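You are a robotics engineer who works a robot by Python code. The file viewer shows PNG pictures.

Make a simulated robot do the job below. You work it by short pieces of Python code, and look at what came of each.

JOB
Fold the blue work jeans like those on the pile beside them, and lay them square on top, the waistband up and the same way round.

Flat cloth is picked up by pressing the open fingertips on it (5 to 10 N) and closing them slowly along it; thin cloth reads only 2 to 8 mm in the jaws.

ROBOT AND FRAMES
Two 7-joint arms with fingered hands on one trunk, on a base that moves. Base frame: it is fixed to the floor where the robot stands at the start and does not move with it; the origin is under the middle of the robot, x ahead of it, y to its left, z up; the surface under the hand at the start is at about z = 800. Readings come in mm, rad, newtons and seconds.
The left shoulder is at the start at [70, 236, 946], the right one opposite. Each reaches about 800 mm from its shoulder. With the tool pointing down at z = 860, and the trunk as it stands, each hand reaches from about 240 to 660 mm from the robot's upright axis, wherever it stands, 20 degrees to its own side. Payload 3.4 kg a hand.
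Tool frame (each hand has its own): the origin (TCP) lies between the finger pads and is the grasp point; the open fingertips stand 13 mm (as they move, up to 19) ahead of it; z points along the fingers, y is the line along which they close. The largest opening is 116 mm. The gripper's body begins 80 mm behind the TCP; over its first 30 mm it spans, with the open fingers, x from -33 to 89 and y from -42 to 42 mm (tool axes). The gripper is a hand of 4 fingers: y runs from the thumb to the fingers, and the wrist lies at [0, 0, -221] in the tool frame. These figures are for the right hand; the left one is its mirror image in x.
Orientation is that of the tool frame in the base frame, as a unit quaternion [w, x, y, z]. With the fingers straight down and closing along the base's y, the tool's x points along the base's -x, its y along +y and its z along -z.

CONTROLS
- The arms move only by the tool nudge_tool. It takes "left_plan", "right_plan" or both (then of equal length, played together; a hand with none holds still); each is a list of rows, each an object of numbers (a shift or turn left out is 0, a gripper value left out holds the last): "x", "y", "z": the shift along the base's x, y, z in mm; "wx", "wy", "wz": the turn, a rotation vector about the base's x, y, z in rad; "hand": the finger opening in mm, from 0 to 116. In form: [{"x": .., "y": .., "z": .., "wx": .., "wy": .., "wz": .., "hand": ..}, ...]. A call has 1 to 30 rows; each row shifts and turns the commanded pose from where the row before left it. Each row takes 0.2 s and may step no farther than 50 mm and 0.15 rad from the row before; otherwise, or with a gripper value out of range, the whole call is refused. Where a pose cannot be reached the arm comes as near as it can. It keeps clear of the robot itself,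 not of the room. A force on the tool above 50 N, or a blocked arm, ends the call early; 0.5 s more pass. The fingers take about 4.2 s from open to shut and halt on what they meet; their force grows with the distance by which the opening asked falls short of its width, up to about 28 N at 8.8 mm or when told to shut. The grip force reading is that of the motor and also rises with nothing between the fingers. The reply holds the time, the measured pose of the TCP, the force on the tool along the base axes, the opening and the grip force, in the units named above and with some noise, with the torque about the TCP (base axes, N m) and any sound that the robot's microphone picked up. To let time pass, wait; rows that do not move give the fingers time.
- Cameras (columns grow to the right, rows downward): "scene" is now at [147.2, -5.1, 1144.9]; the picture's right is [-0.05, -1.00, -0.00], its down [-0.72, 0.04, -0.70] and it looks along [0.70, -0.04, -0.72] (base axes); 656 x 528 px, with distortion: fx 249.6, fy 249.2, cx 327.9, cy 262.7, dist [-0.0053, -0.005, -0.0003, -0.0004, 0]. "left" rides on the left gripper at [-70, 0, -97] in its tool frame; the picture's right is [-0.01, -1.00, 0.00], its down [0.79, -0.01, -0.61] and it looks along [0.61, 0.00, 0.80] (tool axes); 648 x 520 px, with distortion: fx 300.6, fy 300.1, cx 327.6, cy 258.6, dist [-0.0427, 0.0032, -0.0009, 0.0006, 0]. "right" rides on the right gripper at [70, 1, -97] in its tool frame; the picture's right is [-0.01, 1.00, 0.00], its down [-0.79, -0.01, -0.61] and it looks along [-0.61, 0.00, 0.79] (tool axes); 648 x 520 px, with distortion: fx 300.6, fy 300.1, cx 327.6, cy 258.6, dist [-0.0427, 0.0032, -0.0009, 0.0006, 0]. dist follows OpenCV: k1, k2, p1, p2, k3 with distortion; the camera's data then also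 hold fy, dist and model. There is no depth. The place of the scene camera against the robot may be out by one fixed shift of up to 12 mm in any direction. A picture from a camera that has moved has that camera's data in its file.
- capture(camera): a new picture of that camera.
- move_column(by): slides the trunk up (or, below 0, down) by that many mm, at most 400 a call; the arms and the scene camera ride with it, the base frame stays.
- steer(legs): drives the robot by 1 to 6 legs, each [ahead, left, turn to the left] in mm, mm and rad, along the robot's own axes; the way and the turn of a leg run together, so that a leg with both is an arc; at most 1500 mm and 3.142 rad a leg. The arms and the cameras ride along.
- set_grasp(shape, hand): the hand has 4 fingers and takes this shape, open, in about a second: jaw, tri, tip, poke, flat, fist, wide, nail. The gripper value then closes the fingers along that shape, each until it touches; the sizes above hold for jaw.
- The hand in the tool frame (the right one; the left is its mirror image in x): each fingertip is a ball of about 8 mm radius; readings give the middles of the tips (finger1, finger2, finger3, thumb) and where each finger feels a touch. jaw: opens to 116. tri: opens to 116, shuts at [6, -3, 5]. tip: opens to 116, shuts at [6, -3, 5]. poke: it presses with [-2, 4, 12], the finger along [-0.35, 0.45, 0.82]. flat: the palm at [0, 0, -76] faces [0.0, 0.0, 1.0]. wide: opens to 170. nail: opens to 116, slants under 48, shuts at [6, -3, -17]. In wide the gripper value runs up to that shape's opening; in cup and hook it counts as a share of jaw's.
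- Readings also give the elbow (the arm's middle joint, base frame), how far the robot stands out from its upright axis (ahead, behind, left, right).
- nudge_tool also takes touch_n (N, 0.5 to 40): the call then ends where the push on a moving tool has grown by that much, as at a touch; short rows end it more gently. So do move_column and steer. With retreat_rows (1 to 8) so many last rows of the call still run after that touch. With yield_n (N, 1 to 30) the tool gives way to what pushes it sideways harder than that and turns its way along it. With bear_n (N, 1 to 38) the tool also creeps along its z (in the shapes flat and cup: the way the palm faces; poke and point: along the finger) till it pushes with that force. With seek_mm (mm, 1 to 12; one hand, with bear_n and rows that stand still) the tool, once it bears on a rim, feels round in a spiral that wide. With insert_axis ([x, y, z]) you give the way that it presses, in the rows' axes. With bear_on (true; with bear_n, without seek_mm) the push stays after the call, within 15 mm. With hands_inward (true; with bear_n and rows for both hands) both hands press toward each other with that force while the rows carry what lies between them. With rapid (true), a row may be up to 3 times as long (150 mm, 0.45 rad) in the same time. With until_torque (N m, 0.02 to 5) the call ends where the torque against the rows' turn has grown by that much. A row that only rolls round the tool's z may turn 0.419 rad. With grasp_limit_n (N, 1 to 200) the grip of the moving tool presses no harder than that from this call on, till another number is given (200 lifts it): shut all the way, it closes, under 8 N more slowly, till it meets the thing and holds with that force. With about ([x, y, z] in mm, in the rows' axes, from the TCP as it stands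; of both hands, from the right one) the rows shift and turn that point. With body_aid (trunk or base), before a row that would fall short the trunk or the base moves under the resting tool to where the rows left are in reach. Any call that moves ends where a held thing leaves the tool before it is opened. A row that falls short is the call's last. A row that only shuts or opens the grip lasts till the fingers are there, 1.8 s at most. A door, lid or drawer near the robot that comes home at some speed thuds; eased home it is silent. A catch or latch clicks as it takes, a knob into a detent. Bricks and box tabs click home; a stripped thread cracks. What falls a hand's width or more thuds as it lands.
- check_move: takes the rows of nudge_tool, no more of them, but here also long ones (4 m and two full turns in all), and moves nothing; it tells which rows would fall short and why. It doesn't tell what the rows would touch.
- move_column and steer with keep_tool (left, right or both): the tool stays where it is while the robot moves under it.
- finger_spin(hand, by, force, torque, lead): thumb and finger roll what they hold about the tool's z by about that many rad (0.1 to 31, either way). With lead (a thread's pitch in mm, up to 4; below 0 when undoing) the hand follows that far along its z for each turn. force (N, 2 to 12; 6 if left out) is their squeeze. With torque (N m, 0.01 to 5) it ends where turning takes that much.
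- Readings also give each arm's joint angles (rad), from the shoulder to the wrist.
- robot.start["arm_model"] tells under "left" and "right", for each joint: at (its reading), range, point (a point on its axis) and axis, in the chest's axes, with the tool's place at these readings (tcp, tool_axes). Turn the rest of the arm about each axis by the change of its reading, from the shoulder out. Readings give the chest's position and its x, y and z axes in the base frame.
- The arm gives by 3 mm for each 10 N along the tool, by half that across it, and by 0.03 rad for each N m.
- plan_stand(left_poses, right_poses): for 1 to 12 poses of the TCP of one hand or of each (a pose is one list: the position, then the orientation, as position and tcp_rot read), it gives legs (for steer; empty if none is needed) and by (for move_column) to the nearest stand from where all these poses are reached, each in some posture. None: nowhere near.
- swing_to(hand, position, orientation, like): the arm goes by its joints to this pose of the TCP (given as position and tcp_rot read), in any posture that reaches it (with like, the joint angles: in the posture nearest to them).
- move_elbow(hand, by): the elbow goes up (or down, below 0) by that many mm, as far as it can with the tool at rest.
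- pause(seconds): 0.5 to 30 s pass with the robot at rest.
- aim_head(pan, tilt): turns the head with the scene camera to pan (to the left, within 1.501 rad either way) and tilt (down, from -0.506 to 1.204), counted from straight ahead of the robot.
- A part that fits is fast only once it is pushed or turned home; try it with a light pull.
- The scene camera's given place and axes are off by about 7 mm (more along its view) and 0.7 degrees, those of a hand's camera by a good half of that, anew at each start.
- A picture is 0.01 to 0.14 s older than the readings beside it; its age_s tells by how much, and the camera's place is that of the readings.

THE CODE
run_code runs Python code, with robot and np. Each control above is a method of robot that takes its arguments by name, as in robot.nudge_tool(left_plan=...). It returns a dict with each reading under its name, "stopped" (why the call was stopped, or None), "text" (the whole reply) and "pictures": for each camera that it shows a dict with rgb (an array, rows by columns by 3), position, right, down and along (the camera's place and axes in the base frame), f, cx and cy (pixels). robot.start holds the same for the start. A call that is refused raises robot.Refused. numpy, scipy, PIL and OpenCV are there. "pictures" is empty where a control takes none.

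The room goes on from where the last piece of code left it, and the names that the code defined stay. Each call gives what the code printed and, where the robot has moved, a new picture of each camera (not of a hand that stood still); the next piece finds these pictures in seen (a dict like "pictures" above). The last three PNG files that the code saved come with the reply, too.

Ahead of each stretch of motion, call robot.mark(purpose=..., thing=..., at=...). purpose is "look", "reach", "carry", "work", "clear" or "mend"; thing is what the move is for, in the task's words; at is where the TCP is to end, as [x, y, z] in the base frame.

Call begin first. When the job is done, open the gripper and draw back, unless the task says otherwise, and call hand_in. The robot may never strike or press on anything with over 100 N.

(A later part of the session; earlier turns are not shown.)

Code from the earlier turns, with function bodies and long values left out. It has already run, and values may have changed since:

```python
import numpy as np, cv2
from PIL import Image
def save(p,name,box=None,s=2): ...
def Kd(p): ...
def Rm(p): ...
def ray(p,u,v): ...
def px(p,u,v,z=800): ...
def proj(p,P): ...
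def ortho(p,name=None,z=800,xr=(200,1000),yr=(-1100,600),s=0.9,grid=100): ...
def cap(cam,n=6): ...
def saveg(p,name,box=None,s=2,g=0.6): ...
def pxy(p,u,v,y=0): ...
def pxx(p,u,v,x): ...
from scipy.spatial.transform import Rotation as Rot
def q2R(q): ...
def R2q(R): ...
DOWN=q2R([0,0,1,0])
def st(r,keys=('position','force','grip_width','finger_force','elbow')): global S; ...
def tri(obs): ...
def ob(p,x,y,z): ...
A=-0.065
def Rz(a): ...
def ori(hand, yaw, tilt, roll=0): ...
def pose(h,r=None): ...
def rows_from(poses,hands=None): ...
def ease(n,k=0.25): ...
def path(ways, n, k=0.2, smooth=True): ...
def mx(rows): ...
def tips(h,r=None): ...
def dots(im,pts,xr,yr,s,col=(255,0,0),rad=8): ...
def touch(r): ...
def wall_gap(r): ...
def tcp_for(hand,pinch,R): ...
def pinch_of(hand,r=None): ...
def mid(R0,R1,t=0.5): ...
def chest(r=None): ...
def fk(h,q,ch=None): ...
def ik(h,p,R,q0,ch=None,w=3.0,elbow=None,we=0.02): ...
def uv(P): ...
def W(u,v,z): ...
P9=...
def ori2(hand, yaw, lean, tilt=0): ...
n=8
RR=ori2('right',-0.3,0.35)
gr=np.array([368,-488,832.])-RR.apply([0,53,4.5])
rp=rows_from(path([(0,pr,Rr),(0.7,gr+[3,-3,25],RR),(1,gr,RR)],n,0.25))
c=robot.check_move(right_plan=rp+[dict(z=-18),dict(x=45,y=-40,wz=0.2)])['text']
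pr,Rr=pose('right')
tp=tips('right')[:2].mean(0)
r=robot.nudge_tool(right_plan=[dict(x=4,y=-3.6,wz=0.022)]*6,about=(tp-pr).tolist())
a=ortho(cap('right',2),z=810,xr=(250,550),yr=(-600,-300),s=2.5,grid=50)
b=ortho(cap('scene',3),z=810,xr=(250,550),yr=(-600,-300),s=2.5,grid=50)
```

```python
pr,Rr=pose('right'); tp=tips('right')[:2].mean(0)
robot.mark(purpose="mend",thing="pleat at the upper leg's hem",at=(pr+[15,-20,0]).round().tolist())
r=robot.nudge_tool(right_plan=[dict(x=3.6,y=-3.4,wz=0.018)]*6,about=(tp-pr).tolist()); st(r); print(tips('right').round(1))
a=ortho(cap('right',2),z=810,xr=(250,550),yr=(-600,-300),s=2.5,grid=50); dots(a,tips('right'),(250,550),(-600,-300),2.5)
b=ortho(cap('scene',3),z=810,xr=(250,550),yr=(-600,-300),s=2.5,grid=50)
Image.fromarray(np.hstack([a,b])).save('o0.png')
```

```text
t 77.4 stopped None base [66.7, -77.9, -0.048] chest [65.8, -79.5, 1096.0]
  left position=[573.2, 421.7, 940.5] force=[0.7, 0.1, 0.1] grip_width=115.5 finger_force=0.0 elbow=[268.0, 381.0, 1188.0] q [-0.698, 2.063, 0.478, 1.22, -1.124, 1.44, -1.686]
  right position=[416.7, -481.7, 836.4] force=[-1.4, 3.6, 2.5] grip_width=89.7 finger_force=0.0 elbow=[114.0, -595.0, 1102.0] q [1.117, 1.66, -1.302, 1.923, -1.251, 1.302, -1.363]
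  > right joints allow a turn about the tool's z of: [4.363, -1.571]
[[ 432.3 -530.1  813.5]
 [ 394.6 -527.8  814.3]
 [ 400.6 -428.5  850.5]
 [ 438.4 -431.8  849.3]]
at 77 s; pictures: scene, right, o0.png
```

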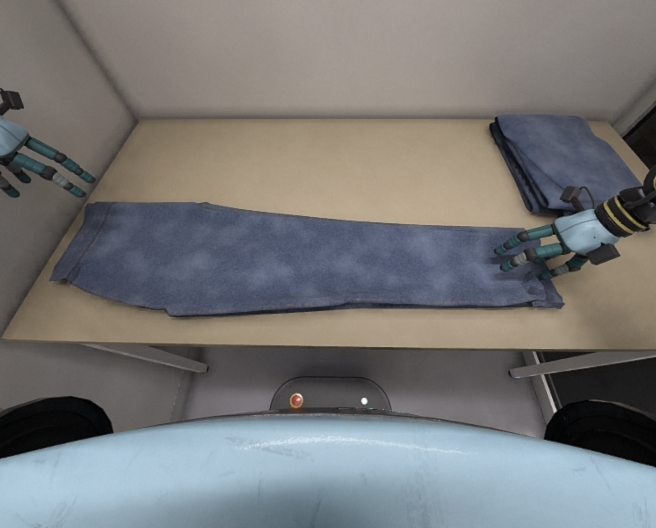

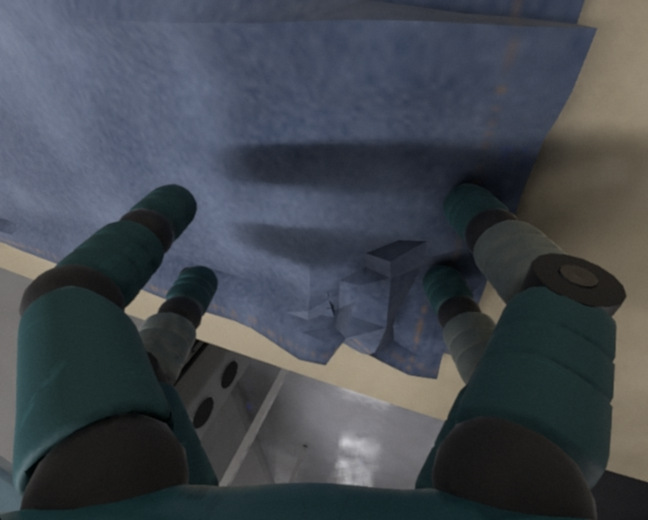

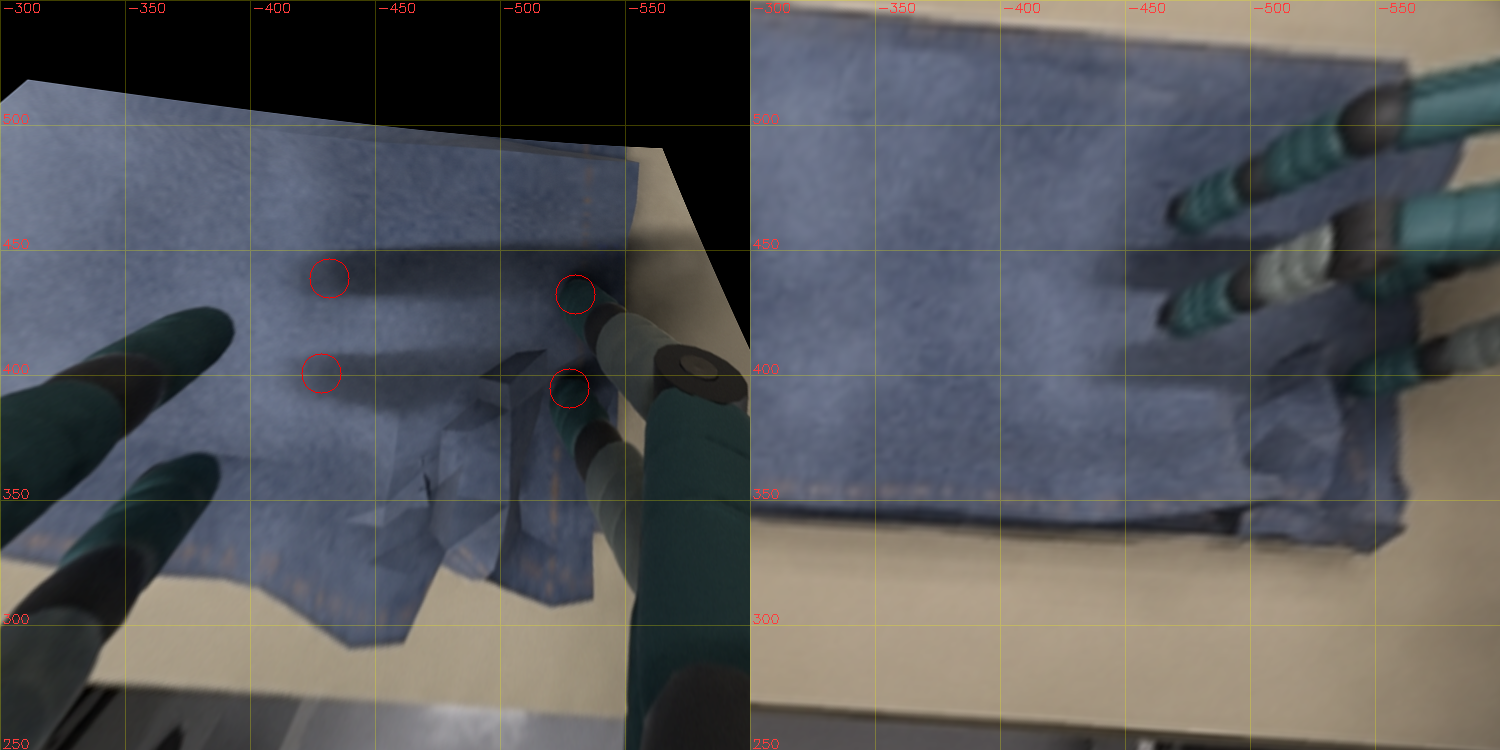

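```python
pr,Rr=pose('right'); n=8
RR=ori2('right',A+0.02,0.055)
gr=np.array([433,-513,821.])
rp=rows_from(path([(0,pr,Rr),(0.3,pr+[3,-6,12],mid(Rr,RR,0.1)),(0.7,gr+[-2,3,18],mid(Rr,RR,0.9)),(1,gr,RR)],n,0.25)); print(mx(rp))
robot.mark(purpose="reach",thing="hems of the jeans",at=[433,-513,816])
r=robot.nudge_tool(right_plan=rp); st(r); print(tips('right').round(1))
r=robot.nudge_tool(right_plan=[{}]*7,bear_n=7); st(r); print(tips('right').round(1))
a=ortho(cap('right',2),z=806,xr=(250,550),yr=(-650,-350),s=2.5,grid=50); dots(a,tips('right'),(250,550),(-650,-350),2.5)
Image.fromarray(a).save('o0.png')
```

```text
(np.float64(12.1), np.float64(0.098))
t 79.5 stopped None base [66.7, -77.9, -0.048] chest [66.5, -80.3, 1096.0]
  left position=[573.5, 421.1, 940.7] force=[0.5, 0.0, -0.1] grip_width=115.5 finger_force=0.0 elbow=[268.0, 381.0, 1187.0] q [-0.696, 2.061, 0.476, 1.222, -1.126, 1.44, -1.686]
  right position=[432.9, -513.5, 820.2] force=[-0.2, 0.7, -0.1] grip_width=90.0 finger_force=0.0 elbow=[137.0, -594.0, 1091.0] q [1.098, 1.567, -1.264, 1.936, -1.576, 1.393, -1.218]
  > right joints allow a turn about the tool's z of: [4.189, -1.745]
[[ 449.4 -566.8  812.9]
 [ 412.1 -564.7  811.8]
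 [ 415.5 -458.9  818.8]
 [ 453.3 -461.5  818.1]]
t 81.2 stopped None base [66.7, -77.9, -0.048] chest [65.9, -79.7, 1096.0]
  left position=[573.2, 421.6, 940.5] force=[0.3, -0.2, 0.1] grip_width=115.5 finger_force=0.1 elbow=[268.0, 381.0, 1188.0] q [-0.698, 2.063, 0.476, 1.222, -1.124, 1.44, -1.686]
  right position=[433.4, -512.6, 815.2] force=[0.9, 0.2, 7.1] grip_width=90.2 finger_force=0.0 elbow=[139.0, -594.1, 1089.0] q [1.087, 1.559, -1.269, 1.932, -1.59, 1.381, -1.213]
  > right_touch: [[18.2, 58.4, 11.3], [-19.3, 58.8, 11.9], -, -]
  > right joints allow a turn about the tool's z of: [4.189, -1.745]
[[ 449.1 -567.4  808. ]
 [ 411.6 -565.2  806.9]
 [ 416.1 -458.   813.5]
 [ 453.9 -460.6  812.8]]
at 81 s; pictures: scene, right, o0.png
```

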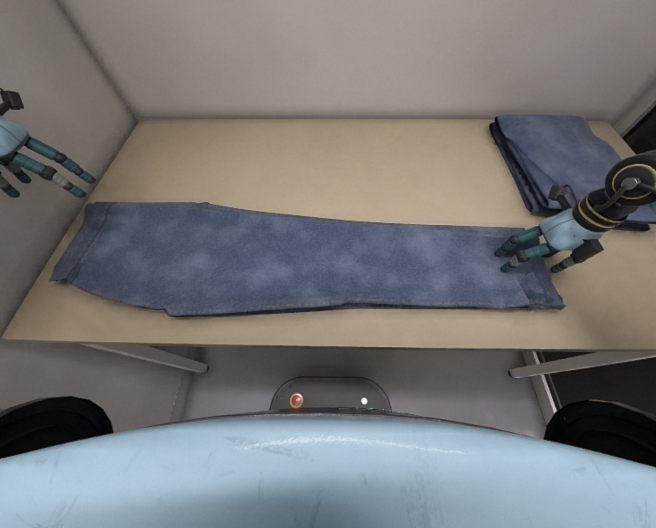

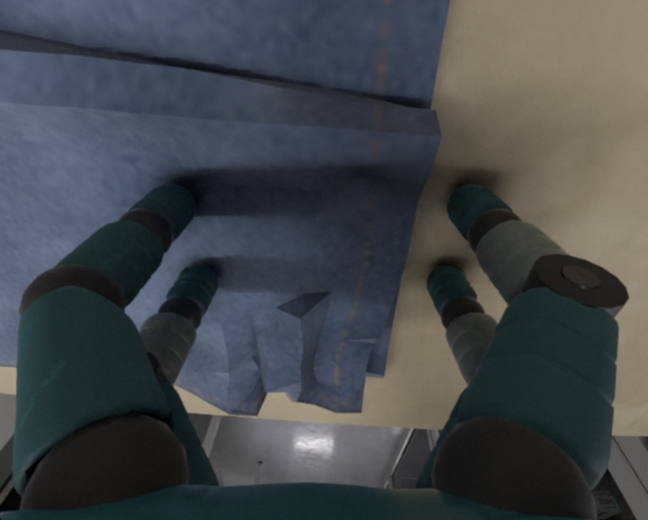

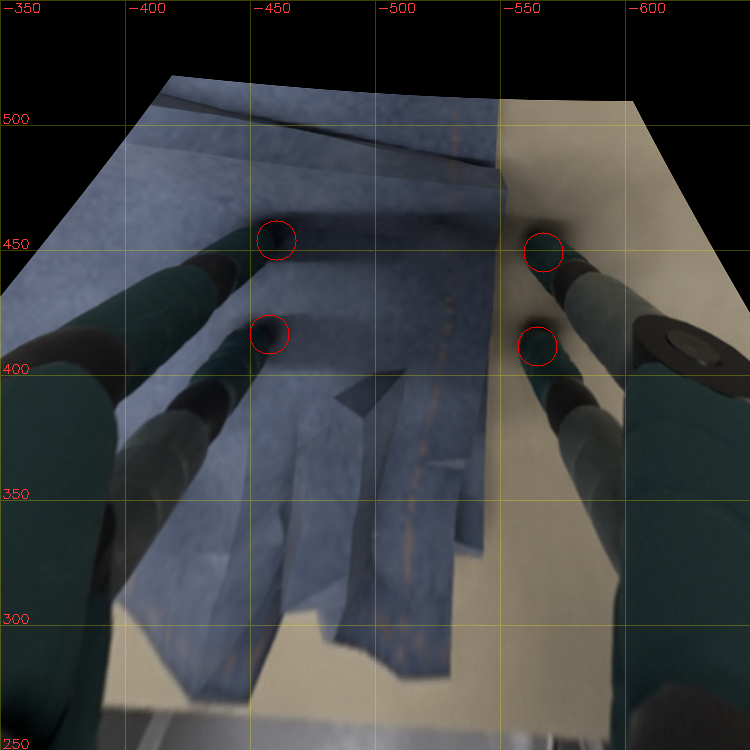

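```python
robot.mark(purpose="work",thing="hems of the jeans: pinch",at=[433,-513,816])
cl=[{'hand':float(max(0,90-5*(i+1)))} for i in range(18)]+[{'hand':0.}]*3
r=robot.nudge_tool(right_plan=cl,bear_n=7); st(r); print(r['right_fingertips'])
saveg(cap('right',2),'r0.png',(130,0,520,440),2.6,0.7)
saveg(cap('scene',3),'s1.png',(450,200,620,340),7,0.7)
```

```text
t 90.4 stopped None base [66.7, -77.9, -0.048] chest [65.7, -79.0, 1096.0]
  left position=[573.1, 422.2, 940.3] force=[0.6, -0.4, -0.1] grip_width=115.5 finger_force=0.0 elbow=[268.0, 381.0, 1188.0] q [-0.698, 2.063, 0.478, 1.22, -1.124, 1.44, -1.686]
  right position=[433.4, -511.2, 816.2] force=[-0.1, 3.6, 7.8] grip_width=15.2 finger_force=28.1 elbow=[139.0, -594.1, 1089.0] q [1.084, 1.559, -1.265, 1.932, -1.583, 1.381, -1.218]
  > right joints allow a turn about the tool's z of: [4.189, -1.745]
[[18.6, 5.1, 1.1], [-19.0, 9.7, 2.0], [-19.2, -11.0, 1.7], [19.6, -12.6, 2.4]]
at 90 s; pictures: scene, right, r0.png, s1.png
```

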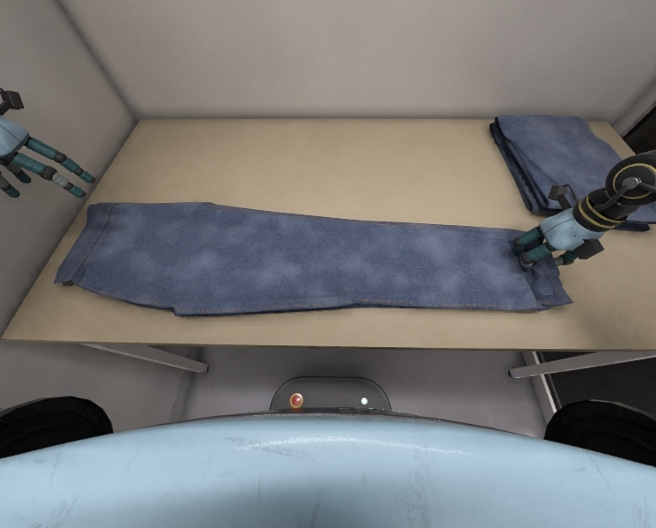

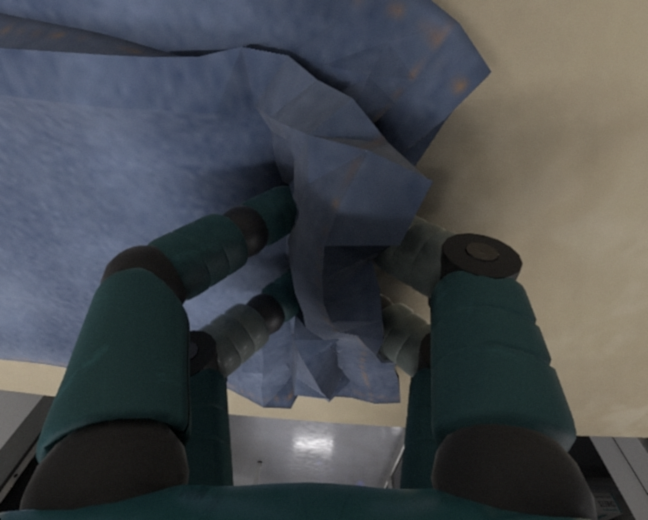

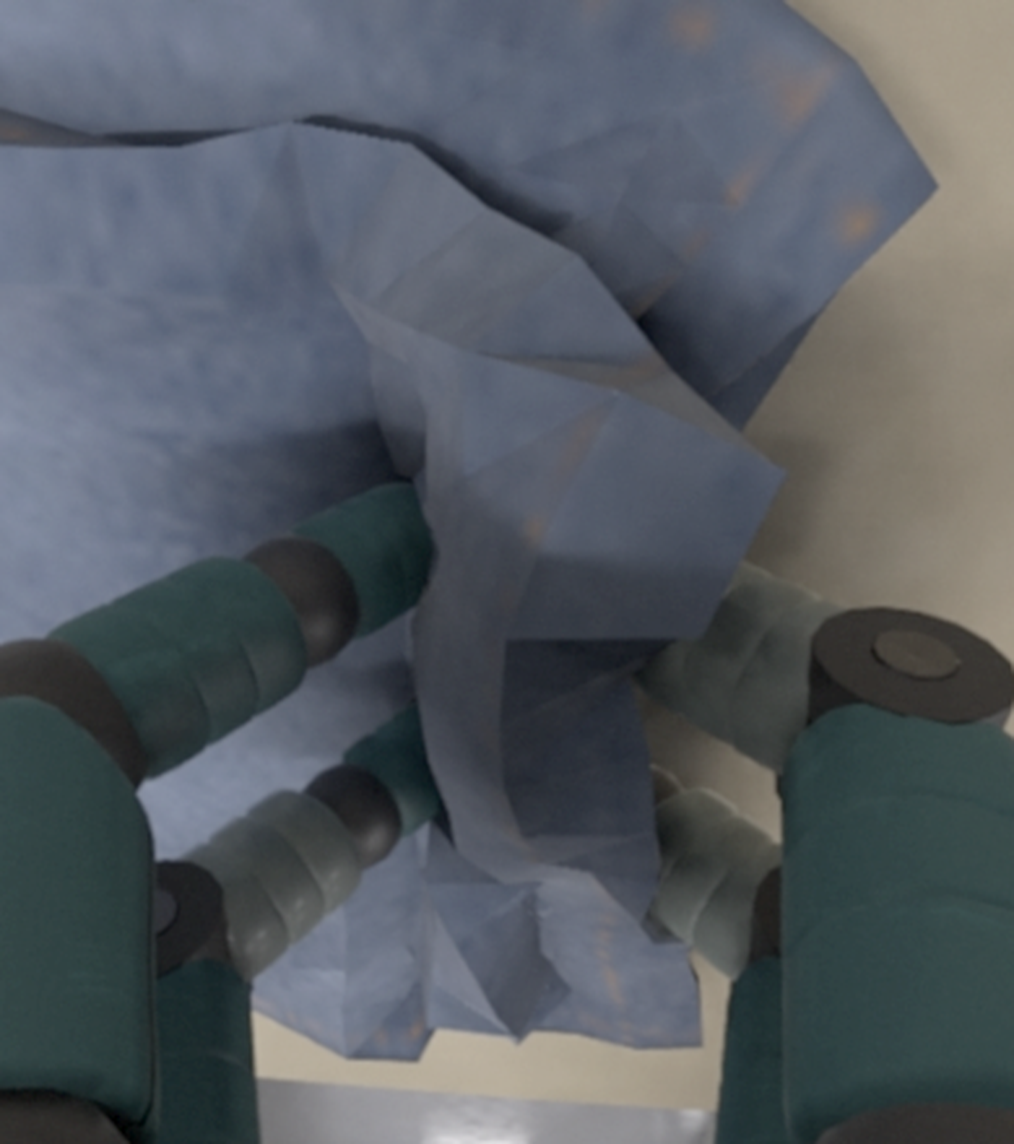

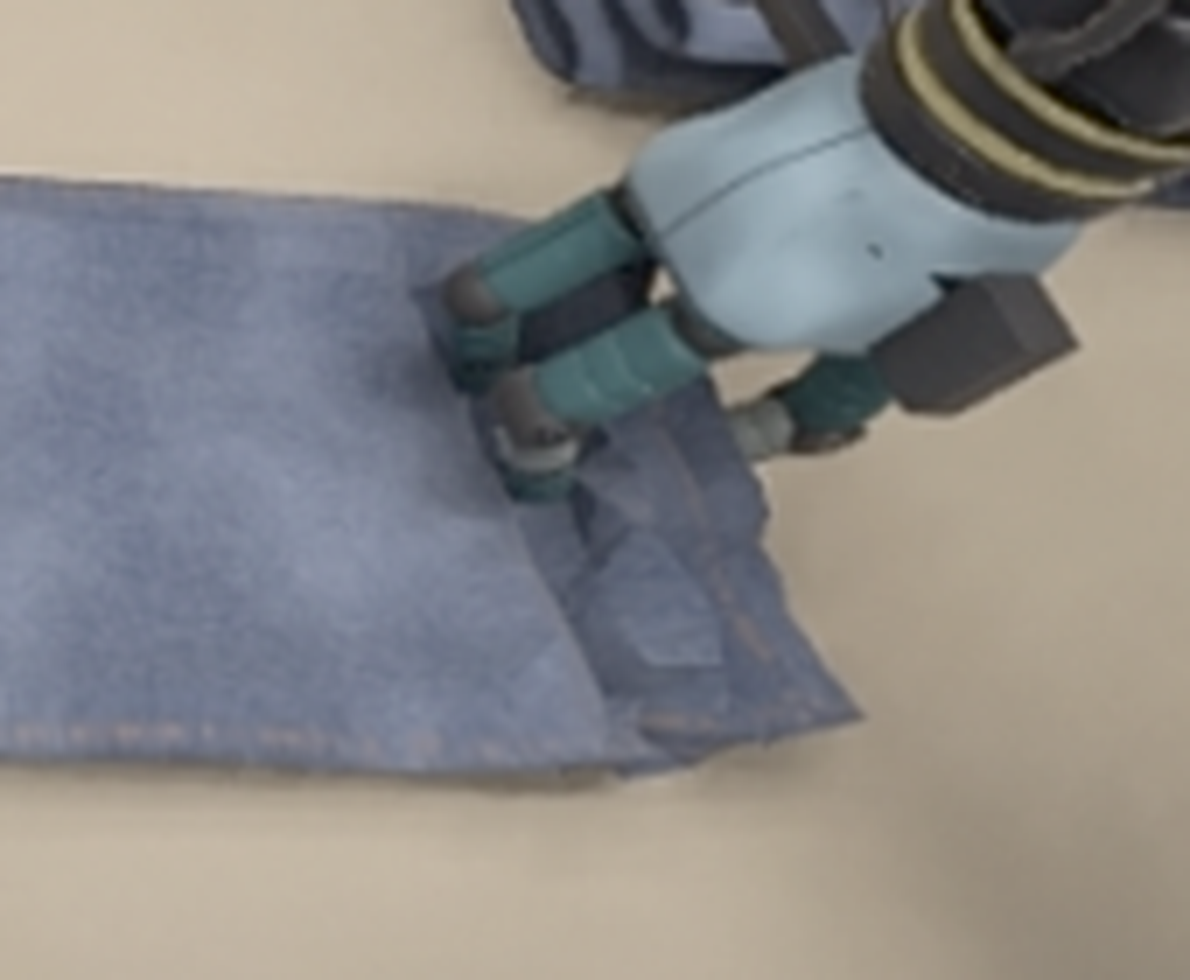

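```python
pr,Rr=pose('right'); n=9
robot.mark(purpose="work",thing="hems of the jeans: fold up by a third",at=[440,-420,990])
R1=ori2('right',A,0.0)
rp=rows_from(path([(0,pr,Rr),(0.35,np.array([434,-502,870.]),mid(Rr,R1)),(1,np.array([440,-420,990.]),R1)],n,0.3)); print(mx(rp))
r=robot.nudge_tool(right_plan=rp); st(r); print(r['right_fingertips'])
P10={c:cap(c,3) for c in ('scene','right','left')}
ortho(P10['scene'],'o1.png',z=810,xr=(250,750),yr=(-700,600),s=1.2)
a=ortho(P10['left'],z=812,xr=(400,700),yr=(150,550),s=2.5,grid=50); Image.fromarray(a).save('o0.png')
```

```text
(np.float64(36.6), np.float64(0.014))
t 93.0 stopped None base [66.7, -77.9, -0.048] chest [66.7, -80.1, 1096.0]
  left position=[573.5, 421.3, 940.7] force=[0.2, 0.3, 0.5] grip_width=115.5 finger_force=0.0 elbow=[268.0, 381.0, 1187.0] q [-0.695, 2.061, 0.476, 1.223, -1.126, 1.44, -1.684]
  right position=[439.9, -421.5, 987.3] force=[0.4, 0.5, -1.2] grip_width=14.8 finger_force=27.6 elbow=[206.0, -581.0, 1092.0] q [1.367, 1.299, -0.97, 2.047, -1.433, 1.955, -0.798]
  > right joints allow a turn about the tool's z of: [3.665, -2.094]
[[18.6, 5.1, 1.1], [-19.0, 9.7, 2.0], [-18.6, -9.1, 2.2], [19.6, -12.6, 2.4]]
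at 93 s; pictures: scene, right, o1.png, o0.png
```

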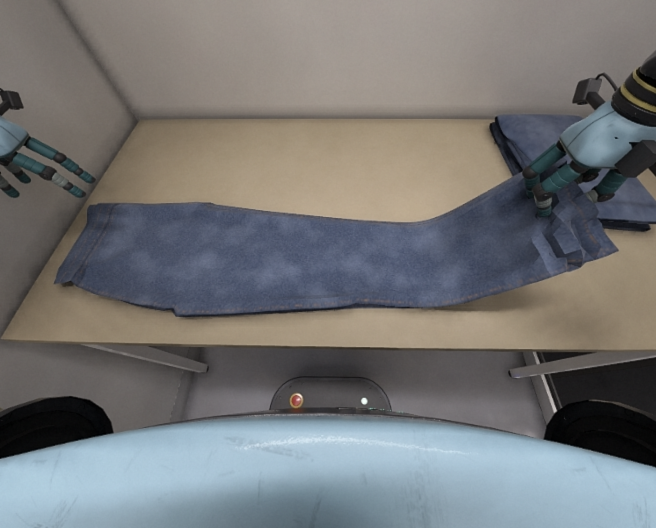

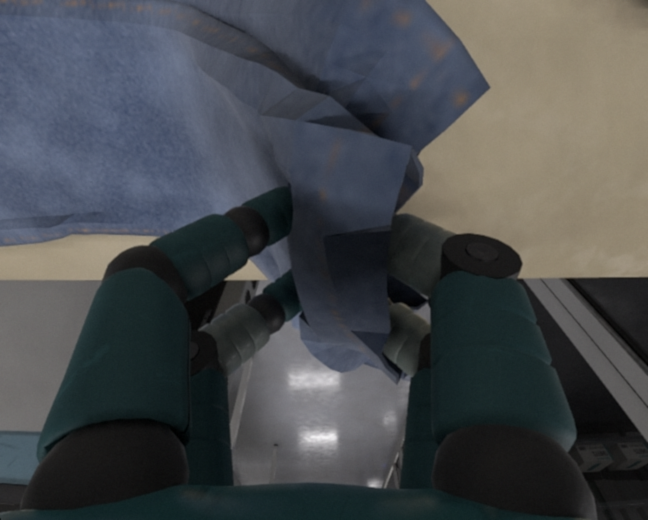

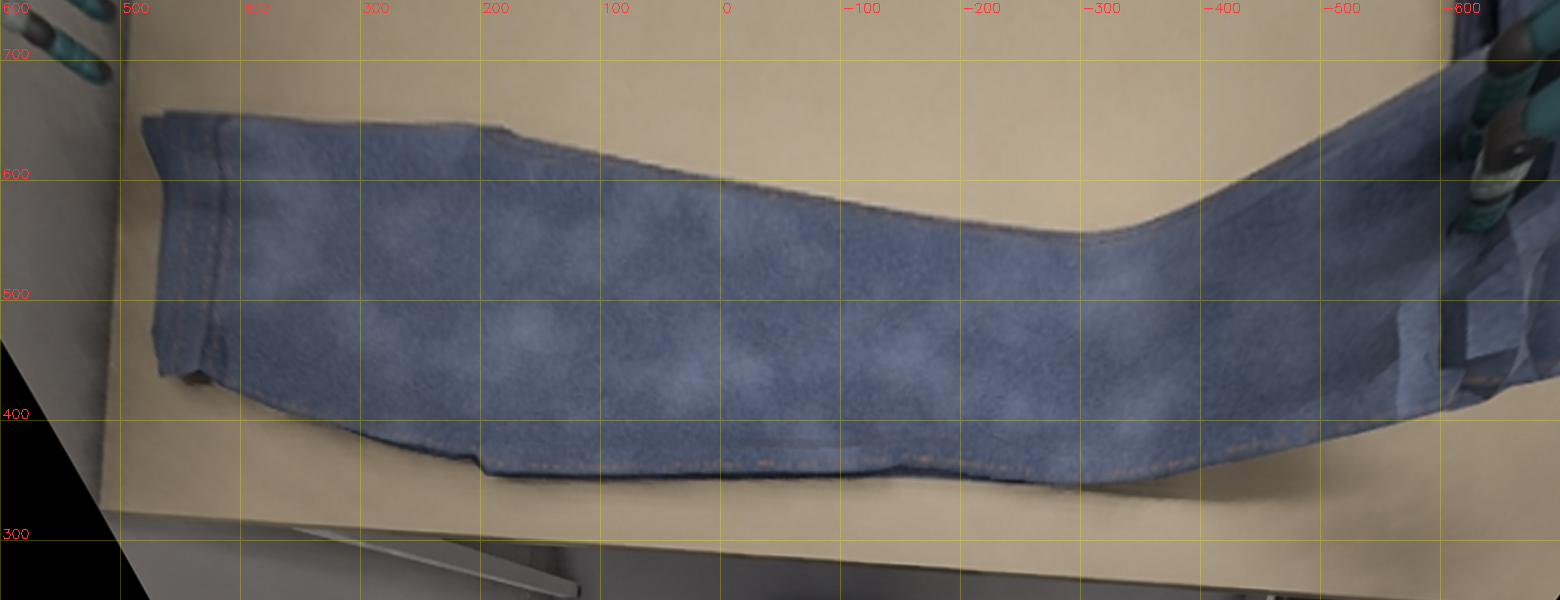

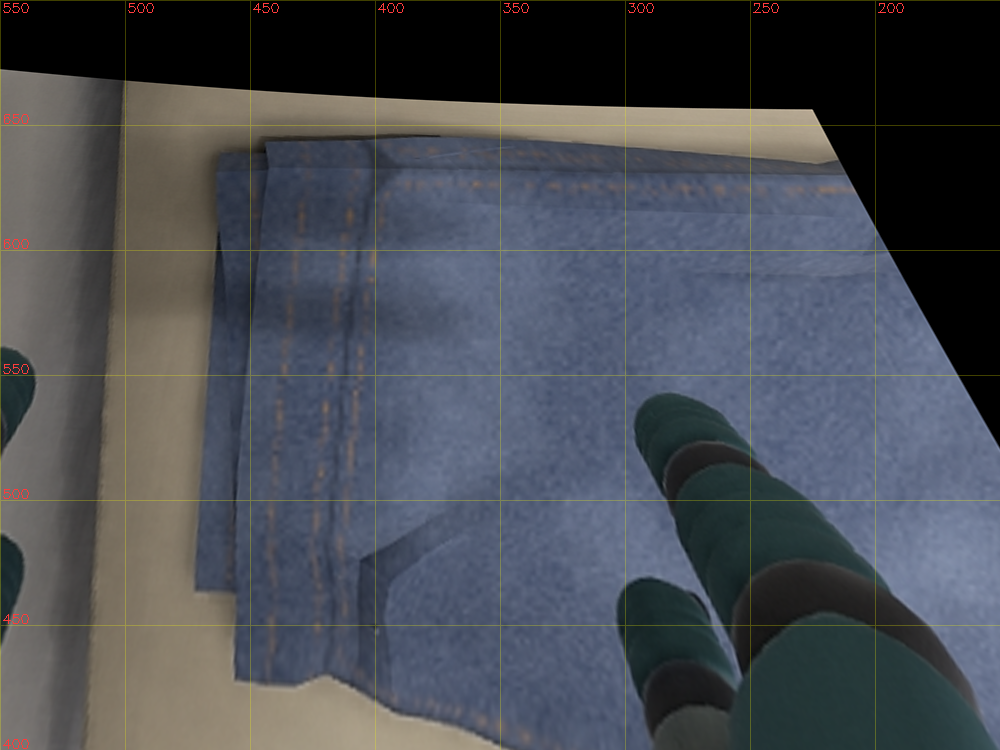

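```python
pr,Rr=pose('right'); n=16
for ln in (-0.6,-0.45,-0.3):
    RE=ori2('right',-0.03,ln)
    ways=[(0,pr,Rr),(0.2,np.array([446,-330,1025.]),mid(Rr,RE,0.05)),(0.45,np.array([453,-205,1030.]),mid(Rr,RE,0.2)),(0.72,np.array([459,-95,965.]),mid(Rr,RE,0.6)),(1,np.array([462,-42,870.]),RE)]
    rp=rows_from(path(ways,n,0.2)); c=robot.check_move(right_plan=rp+[dict(z=-20)])['text']; print(ln,mx(rp),c.split('\n')[0])
    if c.startswith('every'): break
```

```text
-0.6 (np.float64(40.5), np.float64(0.069)) every row is in reach
at 93 s; pictures: scene
```

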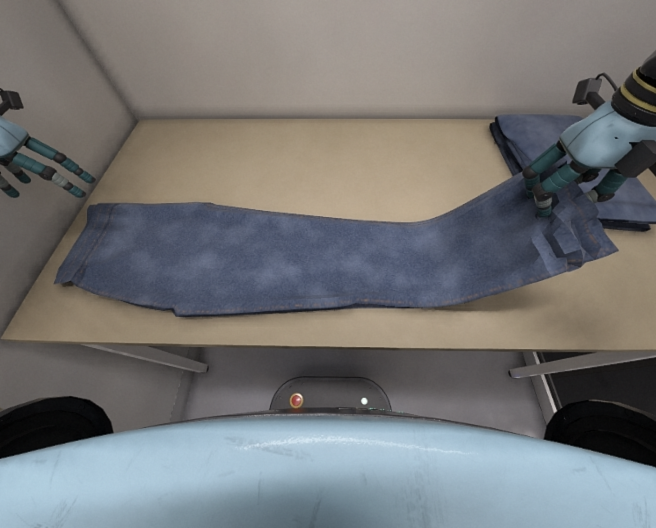

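```python
robot.mark(purpose="work",thing="hems of the jeans: fold up by a third",at=[462,-42,870])
r=robot.nudge_tool(right_plan=rp); st(r); print(r['right_fingertips'])
P11={c:cap(c,3) for c in ('scene','right')}
ortho(P11['scene'],'o1.png',z=812,xr=(250,750),yr=(-500,600),s=1.4)
```

```text
t 96.8 stopped None base [66.7, -77.9, -0.048] chest [67.3, -77.9, 1095.4]
  left position=[573.8, 421.9, 940.3] force=[0.2, -0.1, 0.2] grip_width=115.5 finger_force=0.0 elbow=[267.0, 381.0, 1188.0] q [-0.684, 2.063, 0.468, 1.23, -1.124, 1.44, -1.681]
  right position=[462.6, -41.7, 869.5] force=[1.3, -1.8, 0.1] grip_width=14.1 finger_force=28.0 elbow=[369.0, -203.0, 1119.0] q [1.703, -0.393, -1.873, 1.056, -1.403, 1.911, -0.206]
  > right joints allow a turn about the tool's z of: [3.142, -2.793]
[[19.0, 6.1, 1.6], [-19.1, 9.3, 3.4], [-18.9, -7.4, 1.8], [19.0, -11.6, 2.3]]
at 97 s; pictures: scene, right, o1.png
```

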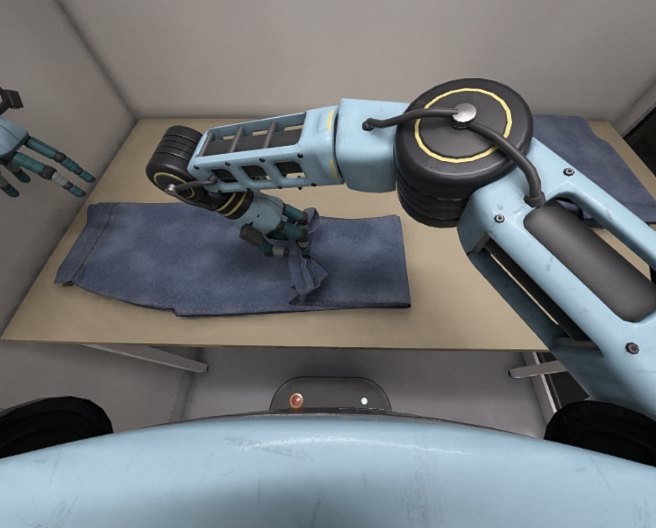

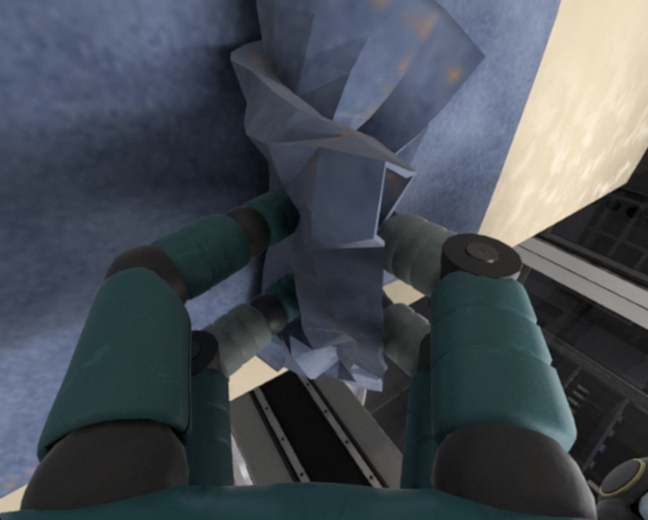

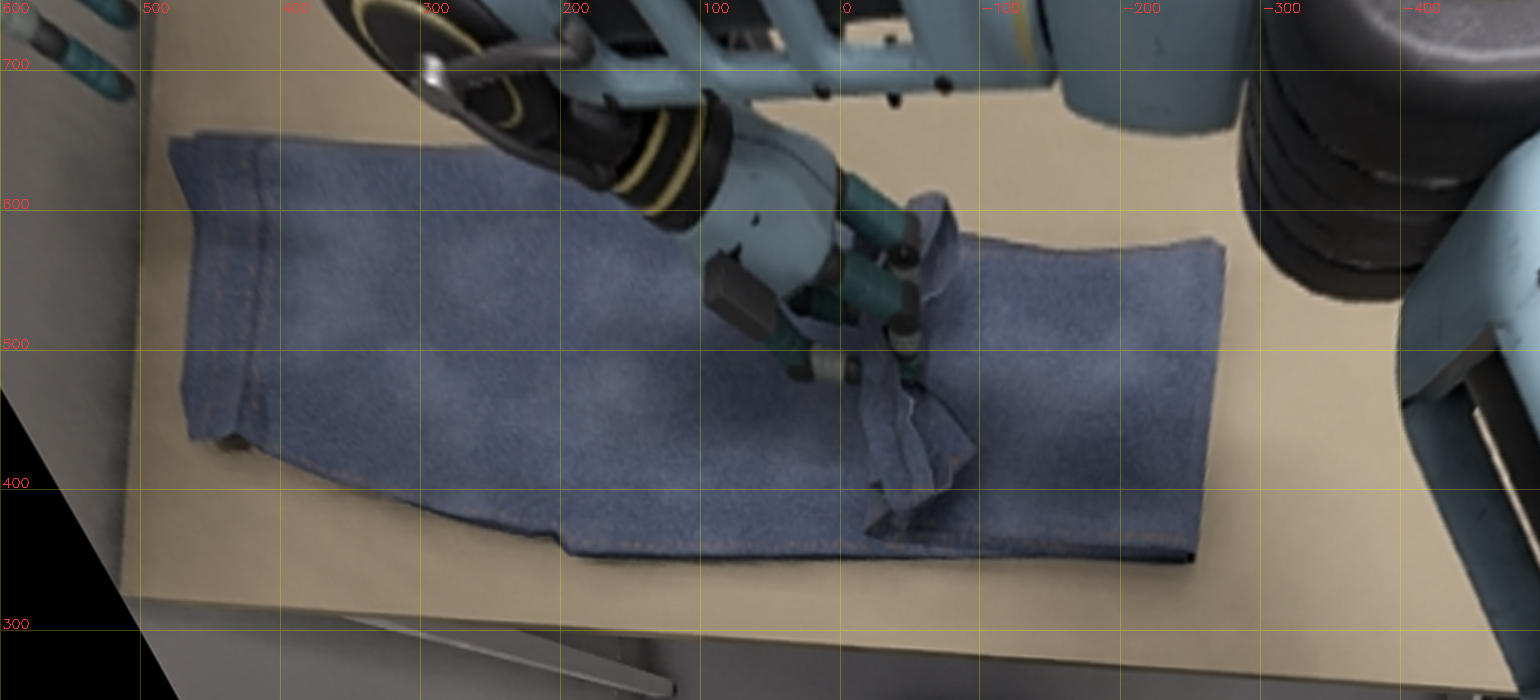

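```python
pr,Rr=pose('right')
robot.mark(purpose="work",thing="hems of the jeans: lay down",at=[462,-36,848])
dn=[dict(y=1.5,z=-5),dict(y=2.5,z=-9),dict(y=2,z=-7)]
op=[{'hand':float(h)} for h in (20,26,32,38)]
p1=pr+[0,6,-21]; RE=ori2('right',-0.03,0.0); n=12
sw=rows_from(path([(0,p1,Rr),(0.4,p1+[0,25,-8],mid(Rr,RE,0.65)),(0.7,p1+[1,62,-13],RE),(1,p1+[2,112,-12],RE)],n,0.2),[44,50,56,60]+[60]*8)
print(mx(sw)); c=robot.check_move(right_plan=dn+op+sw)['text']; print(c)
if c.startswith('every'):
    r=robot.nudge_tool(right_plan=dn+op+sw); st(r); print(tips('right').round())
    P12={c:cap(c,3) for c in ('scene','right')}
    ortho(P12['scene'],'o1.png',z=815,xr=(250,750),yr=(-500,600),s=1.4)
```

```text
(np.float64(17.5), np.float64(0.1))
every row is in reach
right fingertips at the last pose, as now bent (base frame): [[483.0, 70.0, 834.0], [445.0, 68.0, 833.0], [445.0, 85.0, 834.0], [483.0, 87.0, 834.0]]
t 102.2 stopped None base [66.7, -77.9, -0.048] chest [67.2, -77.7, 1097.8]
  left position=[573.7, 422.1, 940.3] force=[0.2, 0.1, 0.6] grip_width=115.5 finger_force=0.1 elbow=[267.0, 382.0, 1188.0] q [-0.696, 2.056, 0.483, 1.232, -1.134, 1.44, -1.677]
  right position=[463.8, 76.7, 836.0] force=[0.1, 0.3, 0.7] grip_width=60.2 finger_force=0.1 elbow=[375.0, -216.0, 1071.0] q [1.463, -0.332, -1.587, 1.096, -1.672, 1.546, -0.164]
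  > right joints allow a turn about the tool's z of: [3.142, -2.793]
[[481.  38. 831.]
 [444.  39. 831.]
 [445. 115. 831.]
 [482. 115. 831.]]
at 103 s; pictures: scene, right, o1.png
```

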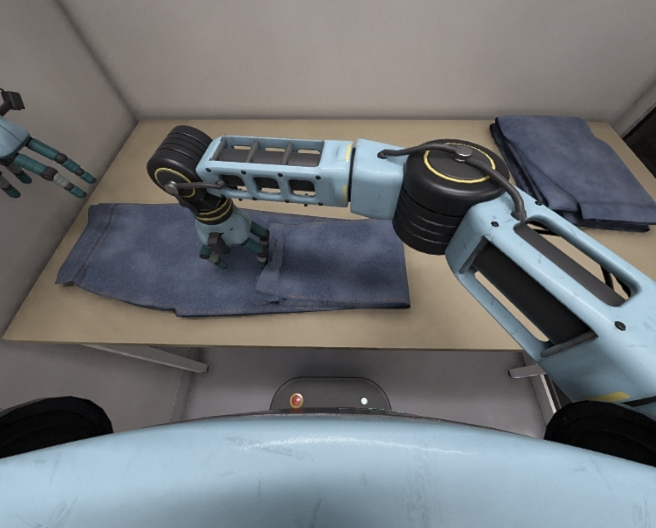

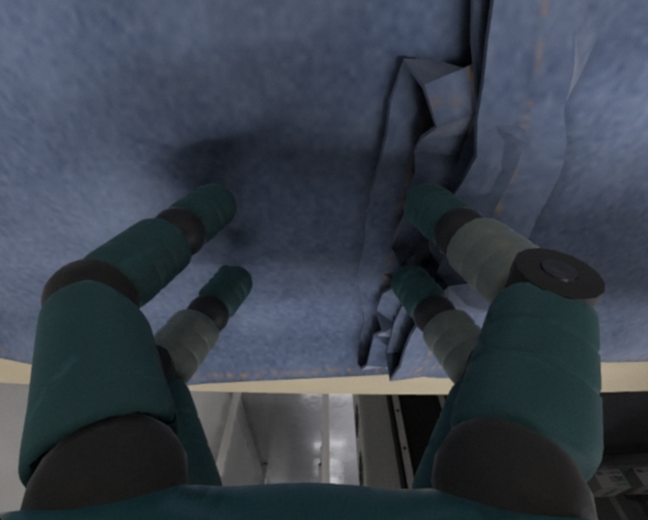

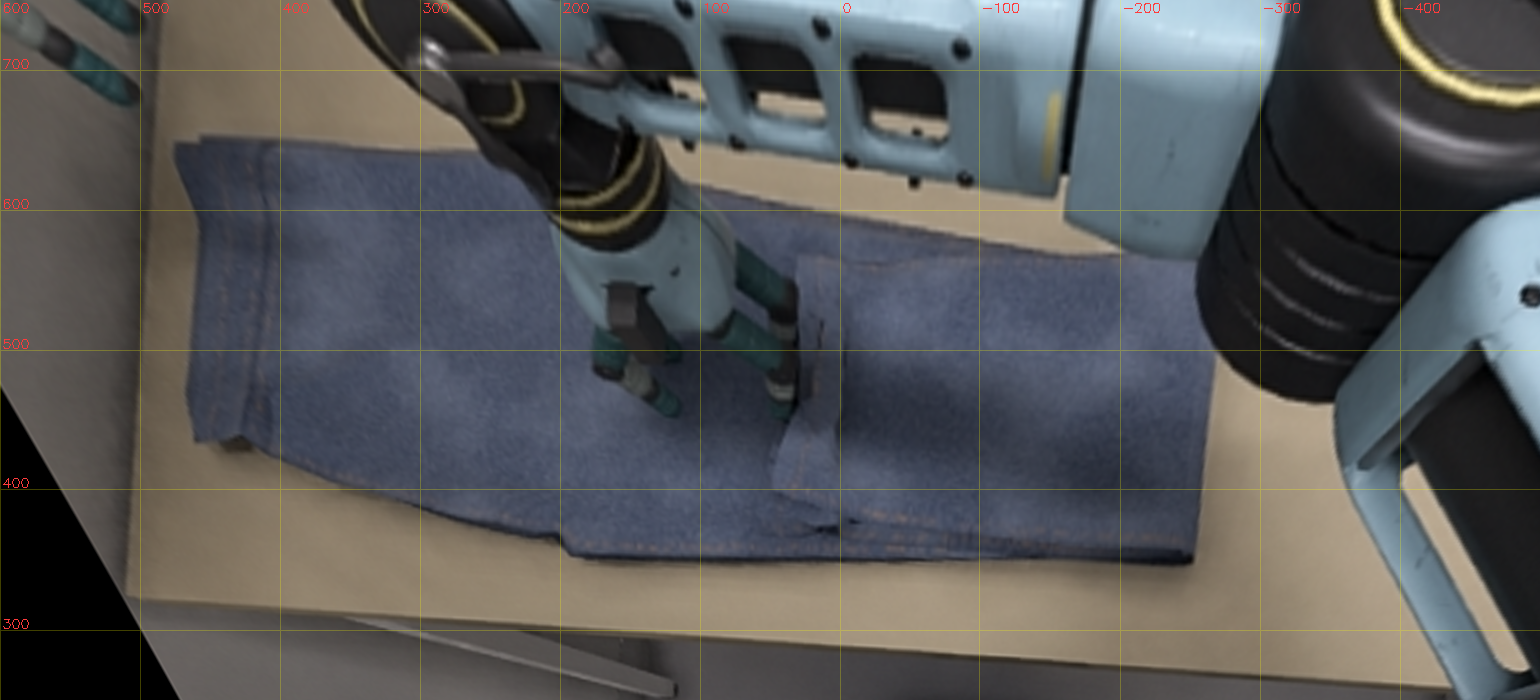

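```python
pl,Rl=pose('left'); pr,Rr=pose('right'); n=16
RL=ori2('left',A,-0.06); RR=ori2('right',A,0.2)
gl=np.array([535,436,822.]); gr=np.array([430,-380,950.])
lp=rows_from(path([(0,pl,Rl),(0.7,gl+[3,0,35],RL),(1,gl,RL)],n,0.25),[82]*n)
rp=rows_from(path([(0,pr,Rr),(0.2,pr+[-2,-10,65],Rr),(0.55,np.array([450,-140,945.]),mid(Rr,RR)),(1,gr,RR)],n,0.15),[116]*n)
print(mx(lp),mx(rp)); c=robot.check_move(left_plan=lp,right_plan=rp)['text']; print(c)
if c.startswith('every'):
    robot.mark(purpose="reach",thing="waistband of the jeans",at=[535,436,816])
    r=robot.nudge_tool(left_plan=lp,right_plan=rp); st(r); print(wall_gap(r),tips('left').round(1))
    P13={c:cap(c,3) for c in ('scene','left')}
    ortho(P13['scene'],'o1.png',z=815,xr=(250,750),yr=(-500,600),s=1.4)
    a=ortho(P13['left'],z=806,xr=(400,700),yr=(280,560),s=2.5,grid=50); dots(a,tips('left'),(400,700),(280,560),2.5); Image.fromarray(a).save('o0.png')
    saveg(P13['scene'],'s1.png',(200,190,430,330),6,0.7)
```

```text
(np.float64(11.5), np.float64(0.007)) (np.float64(54.7), np.float64(0.022))
every row is in reach
left fingertips at the last pose, as now bent (base frame): [[558.0, 500.0, 813.0], [520.0, 502.0, 813.0], [512.0, 371.0, 821.0], [550.0, 368.0, 822.0]]
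right fingertips at the last pose, as now bent (base frame): [[447.0, -418.0, 938.0], [409.0, -415.0, 938.0], [414.0, -341.0, 953.0], [451.0, -344.0, 953.0]]
Traceback (most recent call last):
  File "code43", line 10, in <module>
    r=robot.nudge_tool(left_plan=lp,right_plan=rp); st(r); print(wall_gap(r),tips('left').round(1))
Refused: row 7 steps farther than a row can; nothing moved
at 103 s; pictures: scene
```

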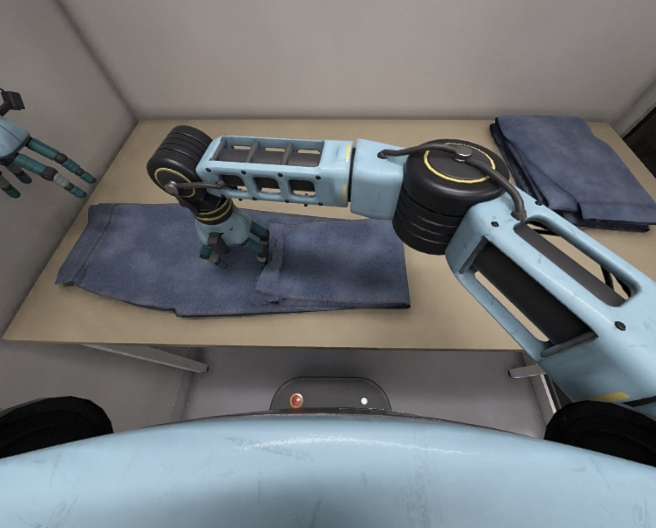

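```python
n=19
lp=rows_from(path([(0,pl,Rl),(0.7,gl+[3,0,35],RL),(1,gl,RL)],n,0.25),[82]*n)
rp=rows_from(path([(0,pr,Rr),(0.2,pr+[-2,-6,65],Rr),(0.55,np.array([450,-140,945.]),mid(Rr,RR)),(1,gr,RR)],n,0.15),[None]*5+[116]*(n-5))
print(mx(lp),mx(rp))
robot.mark(purpose="reach",thing="waistband of the jeans",at=[535,436,816])
r=robot.nudge_tool(left_plan=lp,right_plan=rp); st(r); print(wall_gap(r),tips('left').round(1))
P13={c:cap(c,3) for c in ('scene','left')}
ortho(P13['scene'],'o1.png',z=815,xr=(250,750),yr=(-500,600),s=1.4)
a=ortho(P13['left'],z=806,xr=(400,700),yr=(280,560),s=2.5,grid=50); dots(a,tips('left'),(400,700),(280,560),2.5); Image.fromarray(a).save('o0.png')
saveg(P13['scene'],'s1.png',(200,190,430,330),6,0.7)
```

```text
(np.float64(9.6), np.float64(0.006)) (np.float64(48.7), np.float64(0.019))
t 106.8 stopped None base [66.7, -77.9, -0.048] chest [66.3, -79.9, 1097.8]
  left position=[535.0, 435.7, 822.3] force=[0.2, 0.1, 0.3] grip_width=83.0 finger_force=0.1 elbow=[250.0, 402.0, 1146.0] q [-0.817, 1.899, 0.389, 1.328, -1.164, 1.203, -1.724]
  right position=[430.3, -380.6, 950.5] force=[-0.2, 1.0, -0.4] grip_width=116.0 finger_force=0.2 elbow=[177.0, -589.0, 1097.1] q [1.381, 1.414, -1.133, 2.142, -1.314, 1.653, -0.803]
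  > left joints allow a turn about the tool's z of: [1.222, -5.236]
  > right joints allow a turn about the tool's z of: [3.665, -2.094]
63 [[557.8 483.2 814.9]
 [519.4 485.7 814.8]
 [512.8 389.2 820.2]
 [550.2 385.4 818.9]]
at 107 s; pictures: scene, right, left, o1.png, o0.png, s1.png
```

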